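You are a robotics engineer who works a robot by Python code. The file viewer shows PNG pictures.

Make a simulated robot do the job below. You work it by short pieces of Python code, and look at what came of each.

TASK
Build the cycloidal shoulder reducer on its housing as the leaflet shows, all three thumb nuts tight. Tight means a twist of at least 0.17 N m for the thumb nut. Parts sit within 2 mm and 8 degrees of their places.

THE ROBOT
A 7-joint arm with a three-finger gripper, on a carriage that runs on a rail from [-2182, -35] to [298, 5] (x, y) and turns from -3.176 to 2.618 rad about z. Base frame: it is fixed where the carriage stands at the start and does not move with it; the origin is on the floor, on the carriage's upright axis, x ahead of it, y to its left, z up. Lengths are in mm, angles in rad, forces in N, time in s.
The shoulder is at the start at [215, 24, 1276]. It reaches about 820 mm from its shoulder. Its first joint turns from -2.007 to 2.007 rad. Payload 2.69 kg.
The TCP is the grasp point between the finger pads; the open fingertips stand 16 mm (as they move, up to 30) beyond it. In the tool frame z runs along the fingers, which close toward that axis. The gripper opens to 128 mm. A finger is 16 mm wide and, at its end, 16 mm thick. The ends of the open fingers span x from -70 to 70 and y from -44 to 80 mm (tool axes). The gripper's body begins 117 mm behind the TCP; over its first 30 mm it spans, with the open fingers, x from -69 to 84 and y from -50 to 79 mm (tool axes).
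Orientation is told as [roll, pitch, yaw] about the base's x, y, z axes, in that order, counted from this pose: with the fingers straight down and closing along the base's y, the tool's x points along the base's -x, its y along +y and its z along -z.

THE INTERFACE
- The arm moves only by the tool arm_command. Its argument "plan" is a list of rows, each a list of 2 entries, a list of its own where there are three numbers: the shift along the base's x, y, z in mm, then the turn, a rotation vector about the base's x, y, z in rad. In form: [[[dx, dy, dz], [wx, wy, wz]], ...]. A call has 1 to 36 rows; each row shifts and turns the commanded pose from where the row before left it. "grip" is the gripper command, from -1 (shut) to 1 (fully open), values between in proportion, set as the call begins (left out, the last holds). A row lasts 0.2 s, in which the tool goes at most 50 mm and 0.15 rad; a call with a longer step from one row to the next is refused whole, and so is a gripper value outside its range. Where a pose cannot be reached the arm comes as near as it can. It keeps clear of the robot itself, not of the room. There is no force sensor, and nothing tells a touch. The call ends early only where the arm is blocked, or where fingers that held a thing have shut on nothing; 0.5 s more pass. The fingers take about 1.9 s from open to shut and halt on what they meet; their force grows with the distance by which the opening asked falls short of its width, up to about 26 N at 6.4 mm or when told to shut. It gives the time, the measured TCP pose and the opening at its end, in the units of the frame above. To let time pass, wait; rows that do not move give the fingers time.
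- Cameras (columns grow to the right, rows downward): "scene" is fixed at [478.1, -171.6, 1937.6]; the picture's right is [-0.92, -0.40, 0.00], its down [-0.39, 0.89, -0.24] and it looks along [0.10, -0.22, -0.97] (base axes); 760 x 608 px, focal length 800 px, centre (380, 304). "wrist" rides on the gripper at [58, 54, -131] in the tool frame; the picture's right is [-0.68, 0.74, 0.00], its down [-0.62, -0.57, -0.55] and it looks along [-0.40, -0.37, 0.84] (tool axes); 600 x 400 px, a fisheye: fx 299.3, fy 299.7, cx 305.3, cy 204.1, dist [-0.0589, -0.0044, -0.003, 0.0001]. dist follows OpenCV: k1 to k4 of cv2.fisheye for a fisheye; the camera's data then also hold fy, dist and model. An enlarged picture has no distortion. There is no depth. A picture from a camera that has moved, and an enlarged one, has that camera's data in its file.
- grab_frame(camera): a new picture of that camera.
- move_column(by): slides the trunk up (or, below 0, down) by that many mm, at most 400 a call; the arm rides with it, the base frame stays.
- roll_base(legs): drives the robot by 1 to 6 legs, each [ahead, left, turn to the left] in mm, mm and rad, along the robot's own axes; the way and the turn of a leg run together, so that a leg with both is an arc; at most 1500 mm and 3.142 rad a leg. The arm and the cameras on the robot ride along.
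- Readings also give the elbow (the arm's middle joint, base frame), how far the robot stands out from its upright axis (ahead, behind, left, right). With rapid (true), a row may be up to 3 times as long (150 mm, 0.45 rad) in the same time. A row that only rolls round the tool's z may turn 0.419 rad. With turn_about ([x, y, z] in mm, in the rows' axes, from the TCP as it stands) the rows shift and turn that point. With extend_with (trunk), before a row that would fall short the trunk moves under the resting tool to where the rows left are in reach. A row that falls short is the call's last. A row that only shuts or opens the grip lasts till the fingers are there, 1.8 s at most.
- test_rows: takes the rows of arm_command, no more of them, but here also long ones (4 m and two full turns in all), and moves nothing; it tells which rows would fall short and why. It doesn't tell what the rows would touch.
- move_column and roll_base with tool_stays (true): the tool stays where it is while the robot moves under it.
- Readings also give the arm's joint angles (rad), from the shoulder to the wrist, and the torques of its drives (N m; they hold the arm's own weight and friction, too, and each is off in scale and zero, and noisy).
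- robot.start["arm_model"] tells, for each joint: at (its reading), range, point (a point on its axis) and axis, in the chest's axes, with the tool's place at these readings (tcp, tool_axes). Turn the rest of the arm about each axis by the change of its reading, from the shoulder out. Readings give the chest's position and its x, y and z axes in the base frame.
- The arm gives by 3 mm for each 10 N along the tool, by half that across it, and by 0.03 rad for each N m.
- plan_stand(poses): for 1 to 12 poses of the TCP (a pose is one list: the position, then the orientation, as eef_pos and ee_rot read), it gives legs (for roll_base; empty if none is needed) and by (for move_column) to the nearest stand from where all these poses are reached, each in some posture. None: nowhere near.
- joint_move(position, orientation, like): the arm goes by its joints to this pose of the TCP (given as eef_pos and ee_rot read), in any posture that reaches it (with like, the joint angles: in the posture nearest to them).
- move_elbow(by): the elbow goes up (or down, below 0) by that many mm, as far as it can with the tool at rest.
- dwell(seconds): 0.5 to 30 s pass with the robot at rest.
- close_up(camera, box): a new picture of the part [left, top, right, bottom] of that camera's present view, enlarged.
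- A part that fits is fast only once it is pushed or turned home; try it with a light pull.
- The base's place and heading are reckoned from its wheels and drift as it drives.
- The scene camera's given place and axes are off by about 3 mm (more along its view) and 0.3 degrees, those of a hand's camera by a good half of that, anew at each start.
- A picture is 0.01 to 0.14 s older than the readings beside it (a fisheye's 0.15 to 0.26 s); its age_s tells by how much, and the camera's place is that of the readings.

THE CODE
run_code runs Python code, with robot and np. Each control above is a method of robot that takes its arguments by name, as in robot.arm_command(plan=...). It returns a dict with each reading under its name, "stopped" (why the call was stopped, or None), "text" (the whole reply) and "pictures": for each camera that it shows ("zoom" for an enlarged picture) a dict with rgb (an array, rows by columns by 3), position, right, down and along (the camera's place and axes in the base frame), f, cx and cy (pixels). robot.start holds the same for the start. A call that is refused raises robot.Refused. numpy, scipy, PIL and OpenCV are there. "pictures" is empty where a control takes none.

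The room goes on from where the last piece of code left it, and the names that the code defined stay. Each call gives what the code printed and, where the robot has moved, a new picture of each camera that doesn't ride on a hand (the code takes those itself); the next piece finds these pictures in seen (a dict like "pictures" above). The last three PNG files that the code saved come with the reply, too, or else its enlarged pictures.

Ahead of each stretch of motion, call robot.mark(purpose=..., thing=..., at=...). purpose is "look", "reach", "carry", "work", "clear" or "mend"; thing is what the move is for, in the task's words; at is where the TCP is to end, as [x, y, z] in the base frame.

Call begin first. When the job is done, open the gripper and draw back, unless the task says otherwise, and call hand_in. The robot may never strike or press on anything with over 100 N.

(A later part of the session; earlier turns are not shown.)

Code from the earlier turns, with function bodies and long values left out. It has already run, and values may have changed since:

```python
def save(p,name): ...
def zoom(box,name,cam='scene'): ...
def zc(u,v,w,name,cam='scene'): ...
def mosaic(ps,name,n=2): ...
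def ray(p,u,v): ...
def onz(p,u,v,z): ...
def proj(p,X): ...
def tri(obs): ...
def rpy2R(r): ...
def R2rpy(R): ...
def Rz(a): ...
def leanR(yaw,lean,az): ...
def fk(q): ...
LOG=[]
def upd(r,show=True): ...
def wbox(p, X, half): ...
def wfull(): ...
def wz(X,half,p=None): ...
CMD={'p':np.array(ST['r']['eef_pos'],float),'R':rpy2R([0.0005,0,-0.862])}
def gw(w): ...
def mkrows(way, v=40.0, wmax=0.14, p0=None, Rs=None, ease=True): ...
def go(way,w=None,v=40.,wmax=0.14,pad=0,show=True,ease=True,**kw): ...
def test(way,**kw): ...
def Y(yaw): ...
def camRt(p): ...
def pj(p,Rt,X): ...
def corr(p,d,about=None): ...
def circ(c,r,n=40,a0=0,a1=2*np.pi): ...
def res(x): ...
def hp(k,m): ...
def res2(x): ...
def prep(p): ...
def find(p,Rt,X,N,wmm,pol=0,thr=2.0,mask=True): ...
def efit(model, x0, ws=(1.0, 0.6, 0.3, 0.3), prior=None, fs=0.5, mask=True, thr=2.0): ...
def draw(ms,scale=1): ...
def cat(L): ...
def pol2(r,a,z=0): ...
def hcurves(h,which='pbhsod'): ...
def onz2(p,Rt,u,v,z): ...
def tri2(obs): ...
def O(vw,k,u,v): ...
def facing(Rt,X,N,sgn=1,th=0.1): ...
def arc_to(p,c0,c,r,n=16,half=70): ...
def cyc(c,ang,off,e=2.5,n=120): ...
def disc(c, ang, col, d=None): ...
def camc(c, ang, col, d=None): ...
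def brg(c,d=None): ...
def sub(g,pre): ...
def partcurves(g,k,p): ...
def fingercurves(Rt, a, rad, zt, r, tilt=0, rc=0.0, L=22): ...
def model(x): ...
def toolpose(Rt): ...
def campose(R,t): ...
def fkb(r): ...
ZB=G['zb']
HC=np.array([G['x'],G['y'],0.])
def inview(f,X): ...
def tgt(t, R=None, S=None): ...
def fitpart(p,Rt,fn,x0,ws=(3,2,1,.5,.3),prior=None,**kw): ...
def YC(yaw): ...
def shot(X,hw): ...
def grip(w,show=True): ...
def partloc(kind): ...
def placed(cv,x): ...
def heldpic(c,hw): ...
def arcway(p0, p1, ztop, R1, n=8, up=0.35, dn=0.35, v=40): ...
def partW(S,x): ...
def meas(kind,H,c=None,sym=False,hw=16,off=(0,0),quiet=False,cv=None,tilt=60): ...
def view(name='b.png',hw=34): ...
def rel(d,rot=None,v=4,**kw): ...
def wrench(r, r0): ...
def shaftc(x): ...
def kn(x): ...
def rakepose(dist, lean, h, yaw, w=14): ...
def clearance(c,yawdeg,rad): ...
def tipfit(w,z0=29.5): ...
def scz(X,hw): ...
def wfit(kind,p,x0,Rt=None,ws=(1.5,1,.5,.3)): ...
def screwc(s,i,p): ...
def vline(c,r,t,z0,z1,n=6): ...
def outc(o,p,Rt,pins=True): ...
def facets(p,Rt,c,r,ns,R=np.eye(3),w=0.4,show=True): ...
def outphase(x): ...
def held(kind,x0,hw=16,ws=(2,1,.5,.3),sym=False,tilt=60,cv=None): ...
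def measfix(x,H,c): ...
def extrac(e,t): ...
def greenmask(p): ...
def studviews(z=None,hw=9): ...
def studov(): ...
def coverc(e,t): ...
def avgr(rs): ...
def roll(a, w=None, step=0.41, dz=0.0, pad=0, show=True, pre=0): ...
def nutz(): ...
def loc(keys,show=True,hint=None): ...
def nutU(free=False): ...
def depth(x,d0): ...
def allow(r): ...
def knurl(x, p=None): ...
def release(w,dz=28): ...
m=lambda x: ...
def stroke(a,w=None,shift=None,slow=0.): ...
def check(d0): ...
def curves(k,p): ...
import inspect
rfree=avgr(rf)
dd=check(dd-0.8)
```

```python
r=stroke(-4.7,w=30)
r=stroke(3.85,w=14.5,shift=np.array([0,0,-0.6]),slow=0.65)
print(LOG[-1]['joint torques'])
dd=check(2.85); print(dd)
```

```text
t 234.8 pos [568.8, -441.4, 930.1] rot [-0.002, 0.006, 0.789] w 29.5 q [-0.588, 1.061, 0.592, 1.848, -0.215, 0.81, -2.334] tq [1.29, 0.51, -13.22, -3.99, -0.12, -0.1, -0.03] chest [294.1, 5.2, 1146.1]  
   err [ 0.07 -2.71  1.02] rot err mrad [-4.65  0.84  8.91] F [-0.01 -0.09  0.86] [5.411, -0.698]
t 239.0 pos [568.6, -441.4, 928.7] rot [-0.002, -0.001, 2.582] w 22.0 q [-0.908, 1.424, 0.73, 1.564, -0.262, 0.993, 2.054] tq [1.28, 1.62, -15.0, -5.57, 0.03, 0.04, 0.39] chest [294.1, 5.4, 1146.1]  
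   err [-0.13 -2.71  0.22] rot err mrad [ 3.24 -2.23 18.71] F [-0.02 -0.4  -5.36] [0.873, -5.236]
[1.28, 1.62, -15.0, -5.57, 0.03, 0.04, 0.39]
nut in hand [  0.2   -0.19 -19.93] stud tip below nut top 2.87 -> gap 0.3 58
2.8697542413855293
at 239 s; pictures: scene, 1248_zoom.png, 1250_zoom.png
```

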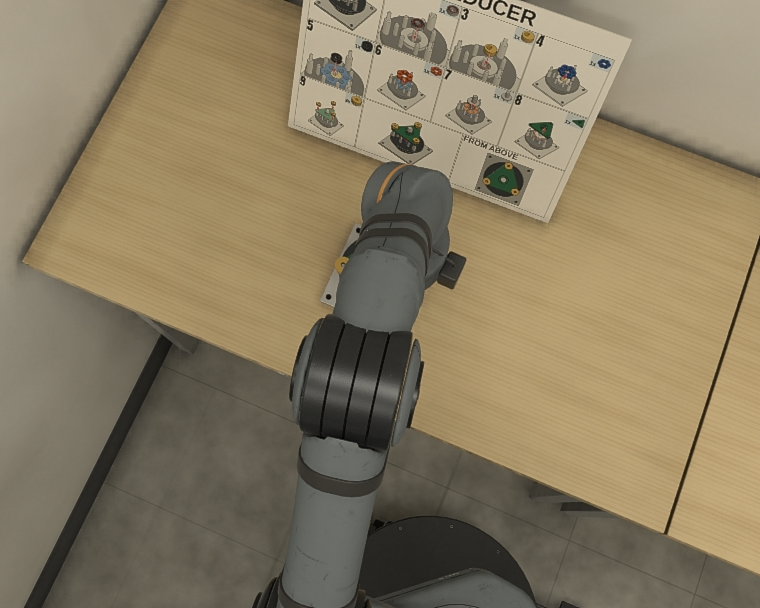

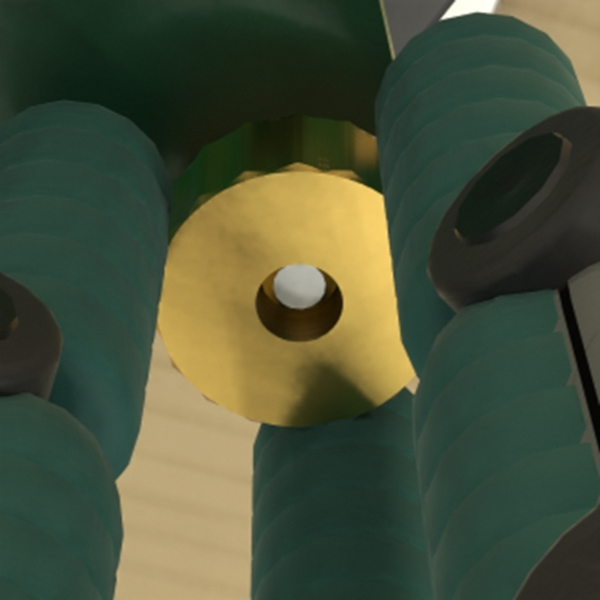

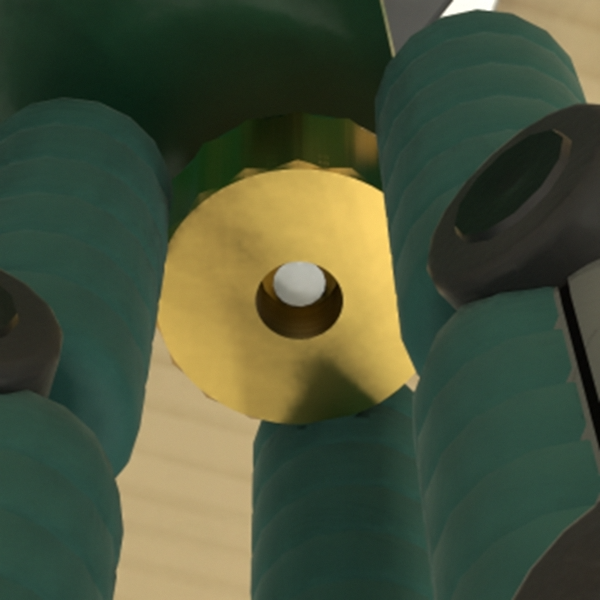

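```python
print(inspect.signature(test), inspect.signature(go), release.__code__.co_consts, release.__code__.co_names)
p=CMD['p'].copy()
way=[(p+np.array([0,0,28]),None),(p+np.array([-15,3,65]),None),(np.array([450,-425,1030.]),None)]
print(test(way))
```

```text
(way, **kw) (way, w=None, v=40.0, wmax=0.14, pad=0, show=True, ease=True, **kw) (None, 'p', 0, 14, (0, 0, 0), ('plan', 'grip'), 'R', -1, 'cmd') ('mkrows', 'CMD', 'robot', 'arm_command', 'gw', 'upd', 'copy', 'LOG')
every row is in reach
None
at 239 s; pictures: scene
```

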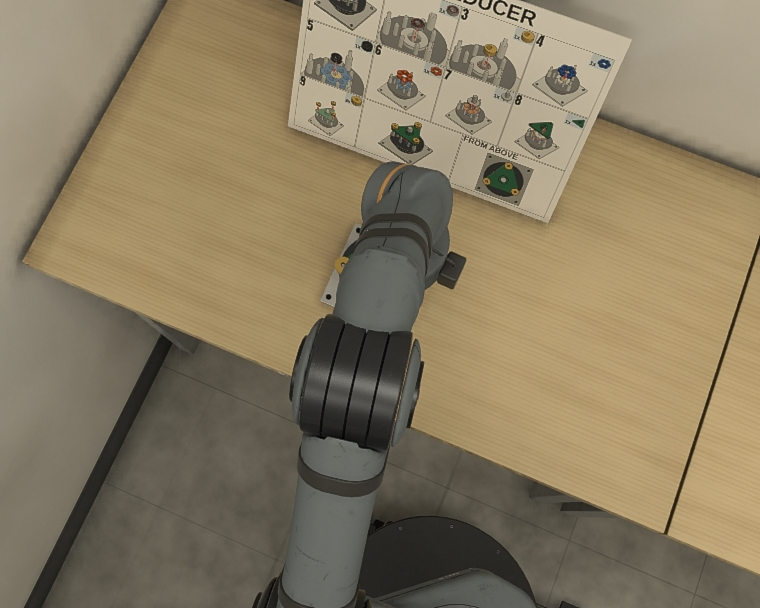

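```python
END=np.array([440,-425,1030.])
robot.mark(purpose='clear',thing='thumb nut',at=[float(v) for v in END])
release(31)
p=CMD['p'].copy()
r=go([(p+np.array([-15,3,35]),None),(END,None)],w=128,pad=2)
pic,Rt=scz(HC+[0,0,ZB+27],75)
from PIL import Image
Image.fromarray(pic['rgb']).save('final_scene.png')
g=robot.grab_frame(camera='wrist')['pictures']['wrist']
Image.fromarray(g['rgb']).save('final_wrist.png')
z=robot.close_up(camera='scene',box=[440,125,560,225])['pictures']['zoom']
Image.fromarray(z['rgb']).save('final_leaf.png')
```

```text
t 240.3 pos [569.1, -440.0, 959.4] rot [-0.004, 0.0, 2.575] w 31.0 q [-0.883, 1.4, 0.66, 1.557, -0.29, 1.084, 2.037] tq [1.04, 0.22, -14.62, -5.9, -0.2, 0.05, -0.06] chest [294.1, 5.1, 1146.0]  
t 241.9 pos [438.0, -427.5, 1030.9] rot [-0.004, 0.002, 2.568] w 128.1 q [-0.719, 1.566, 0.417, 1.669, -0.342, 1.244, 1.663] tq [0.97, 0.43, -12.43, -5.61, -0.2, 0.04, 0.04] chest [294.2, 5.2, 1146.0]  
   cmd [ 440. -425. 1030.] err [-2.  -2.5  0.9] rot err mrad [ 3.27 -5.85  4.71]
at 242 s; pictures: scene, final_scene.png, final_wrist.png, final_leaf.png
```

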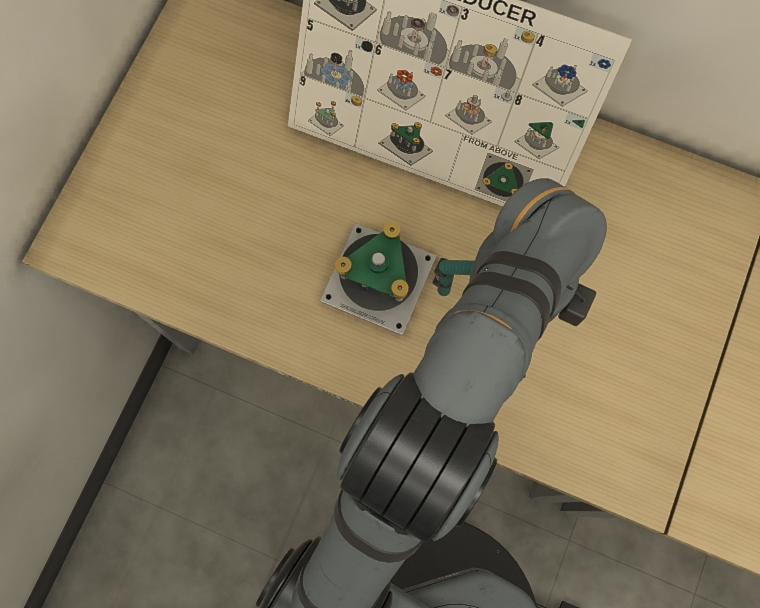

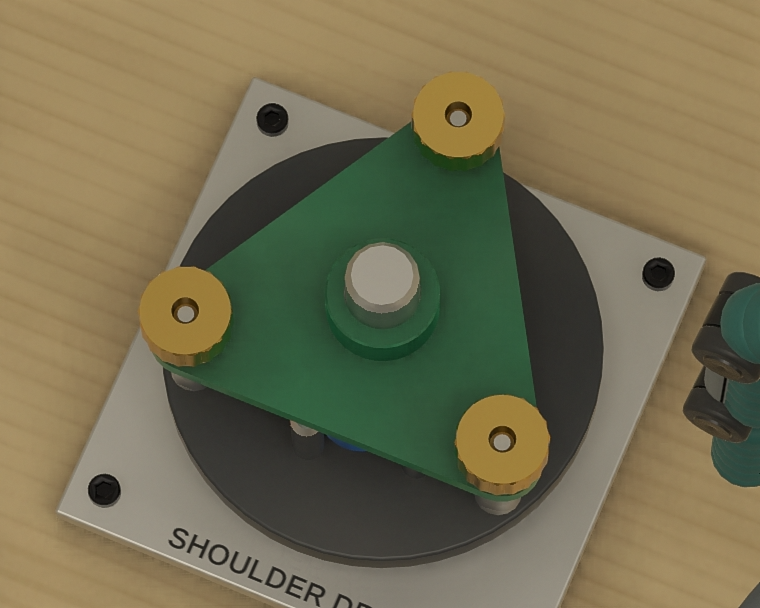

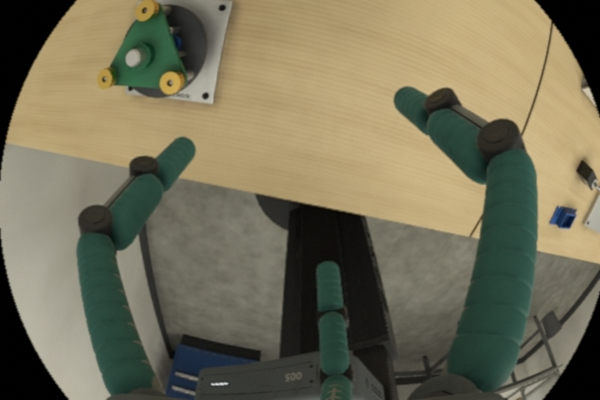

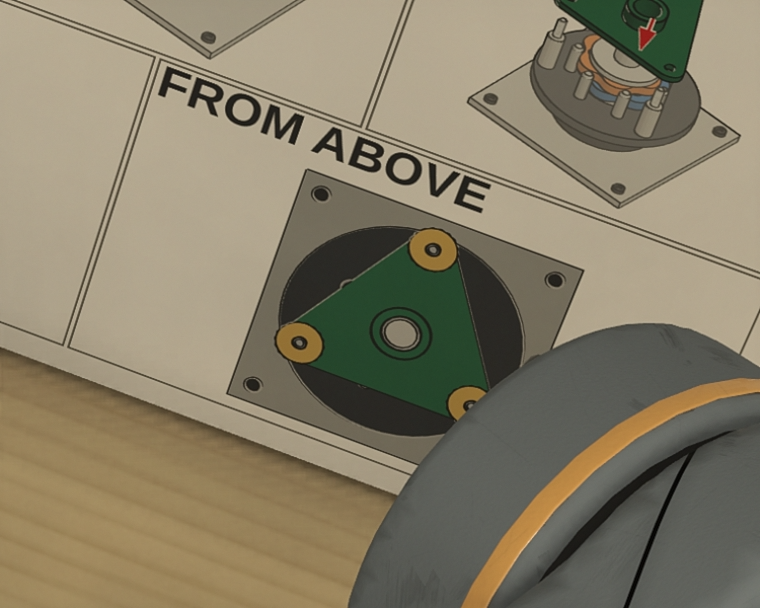

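```python
z=robot.close_up(camera='wrist',box=[90,0,225,110])['pictures']['zoom']
Image.fromarray(z['rgb']).save('final_side.png')
```

```text
at 242 s; pictures: final_side.png
```

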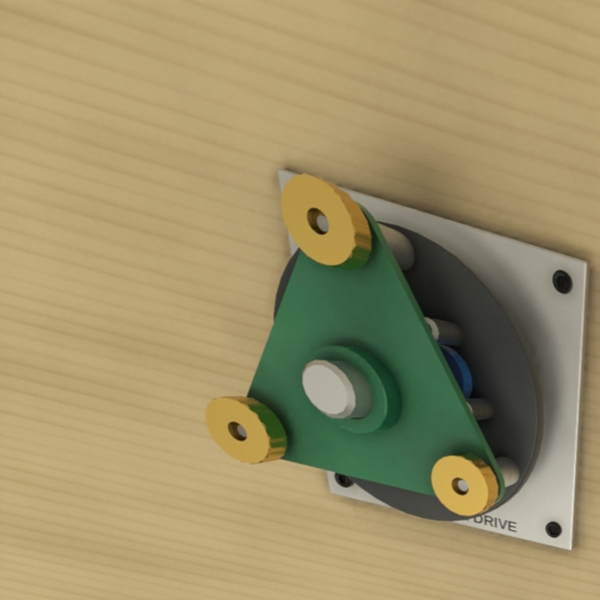

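Request:
hand_in()

```text
Handed in.
```

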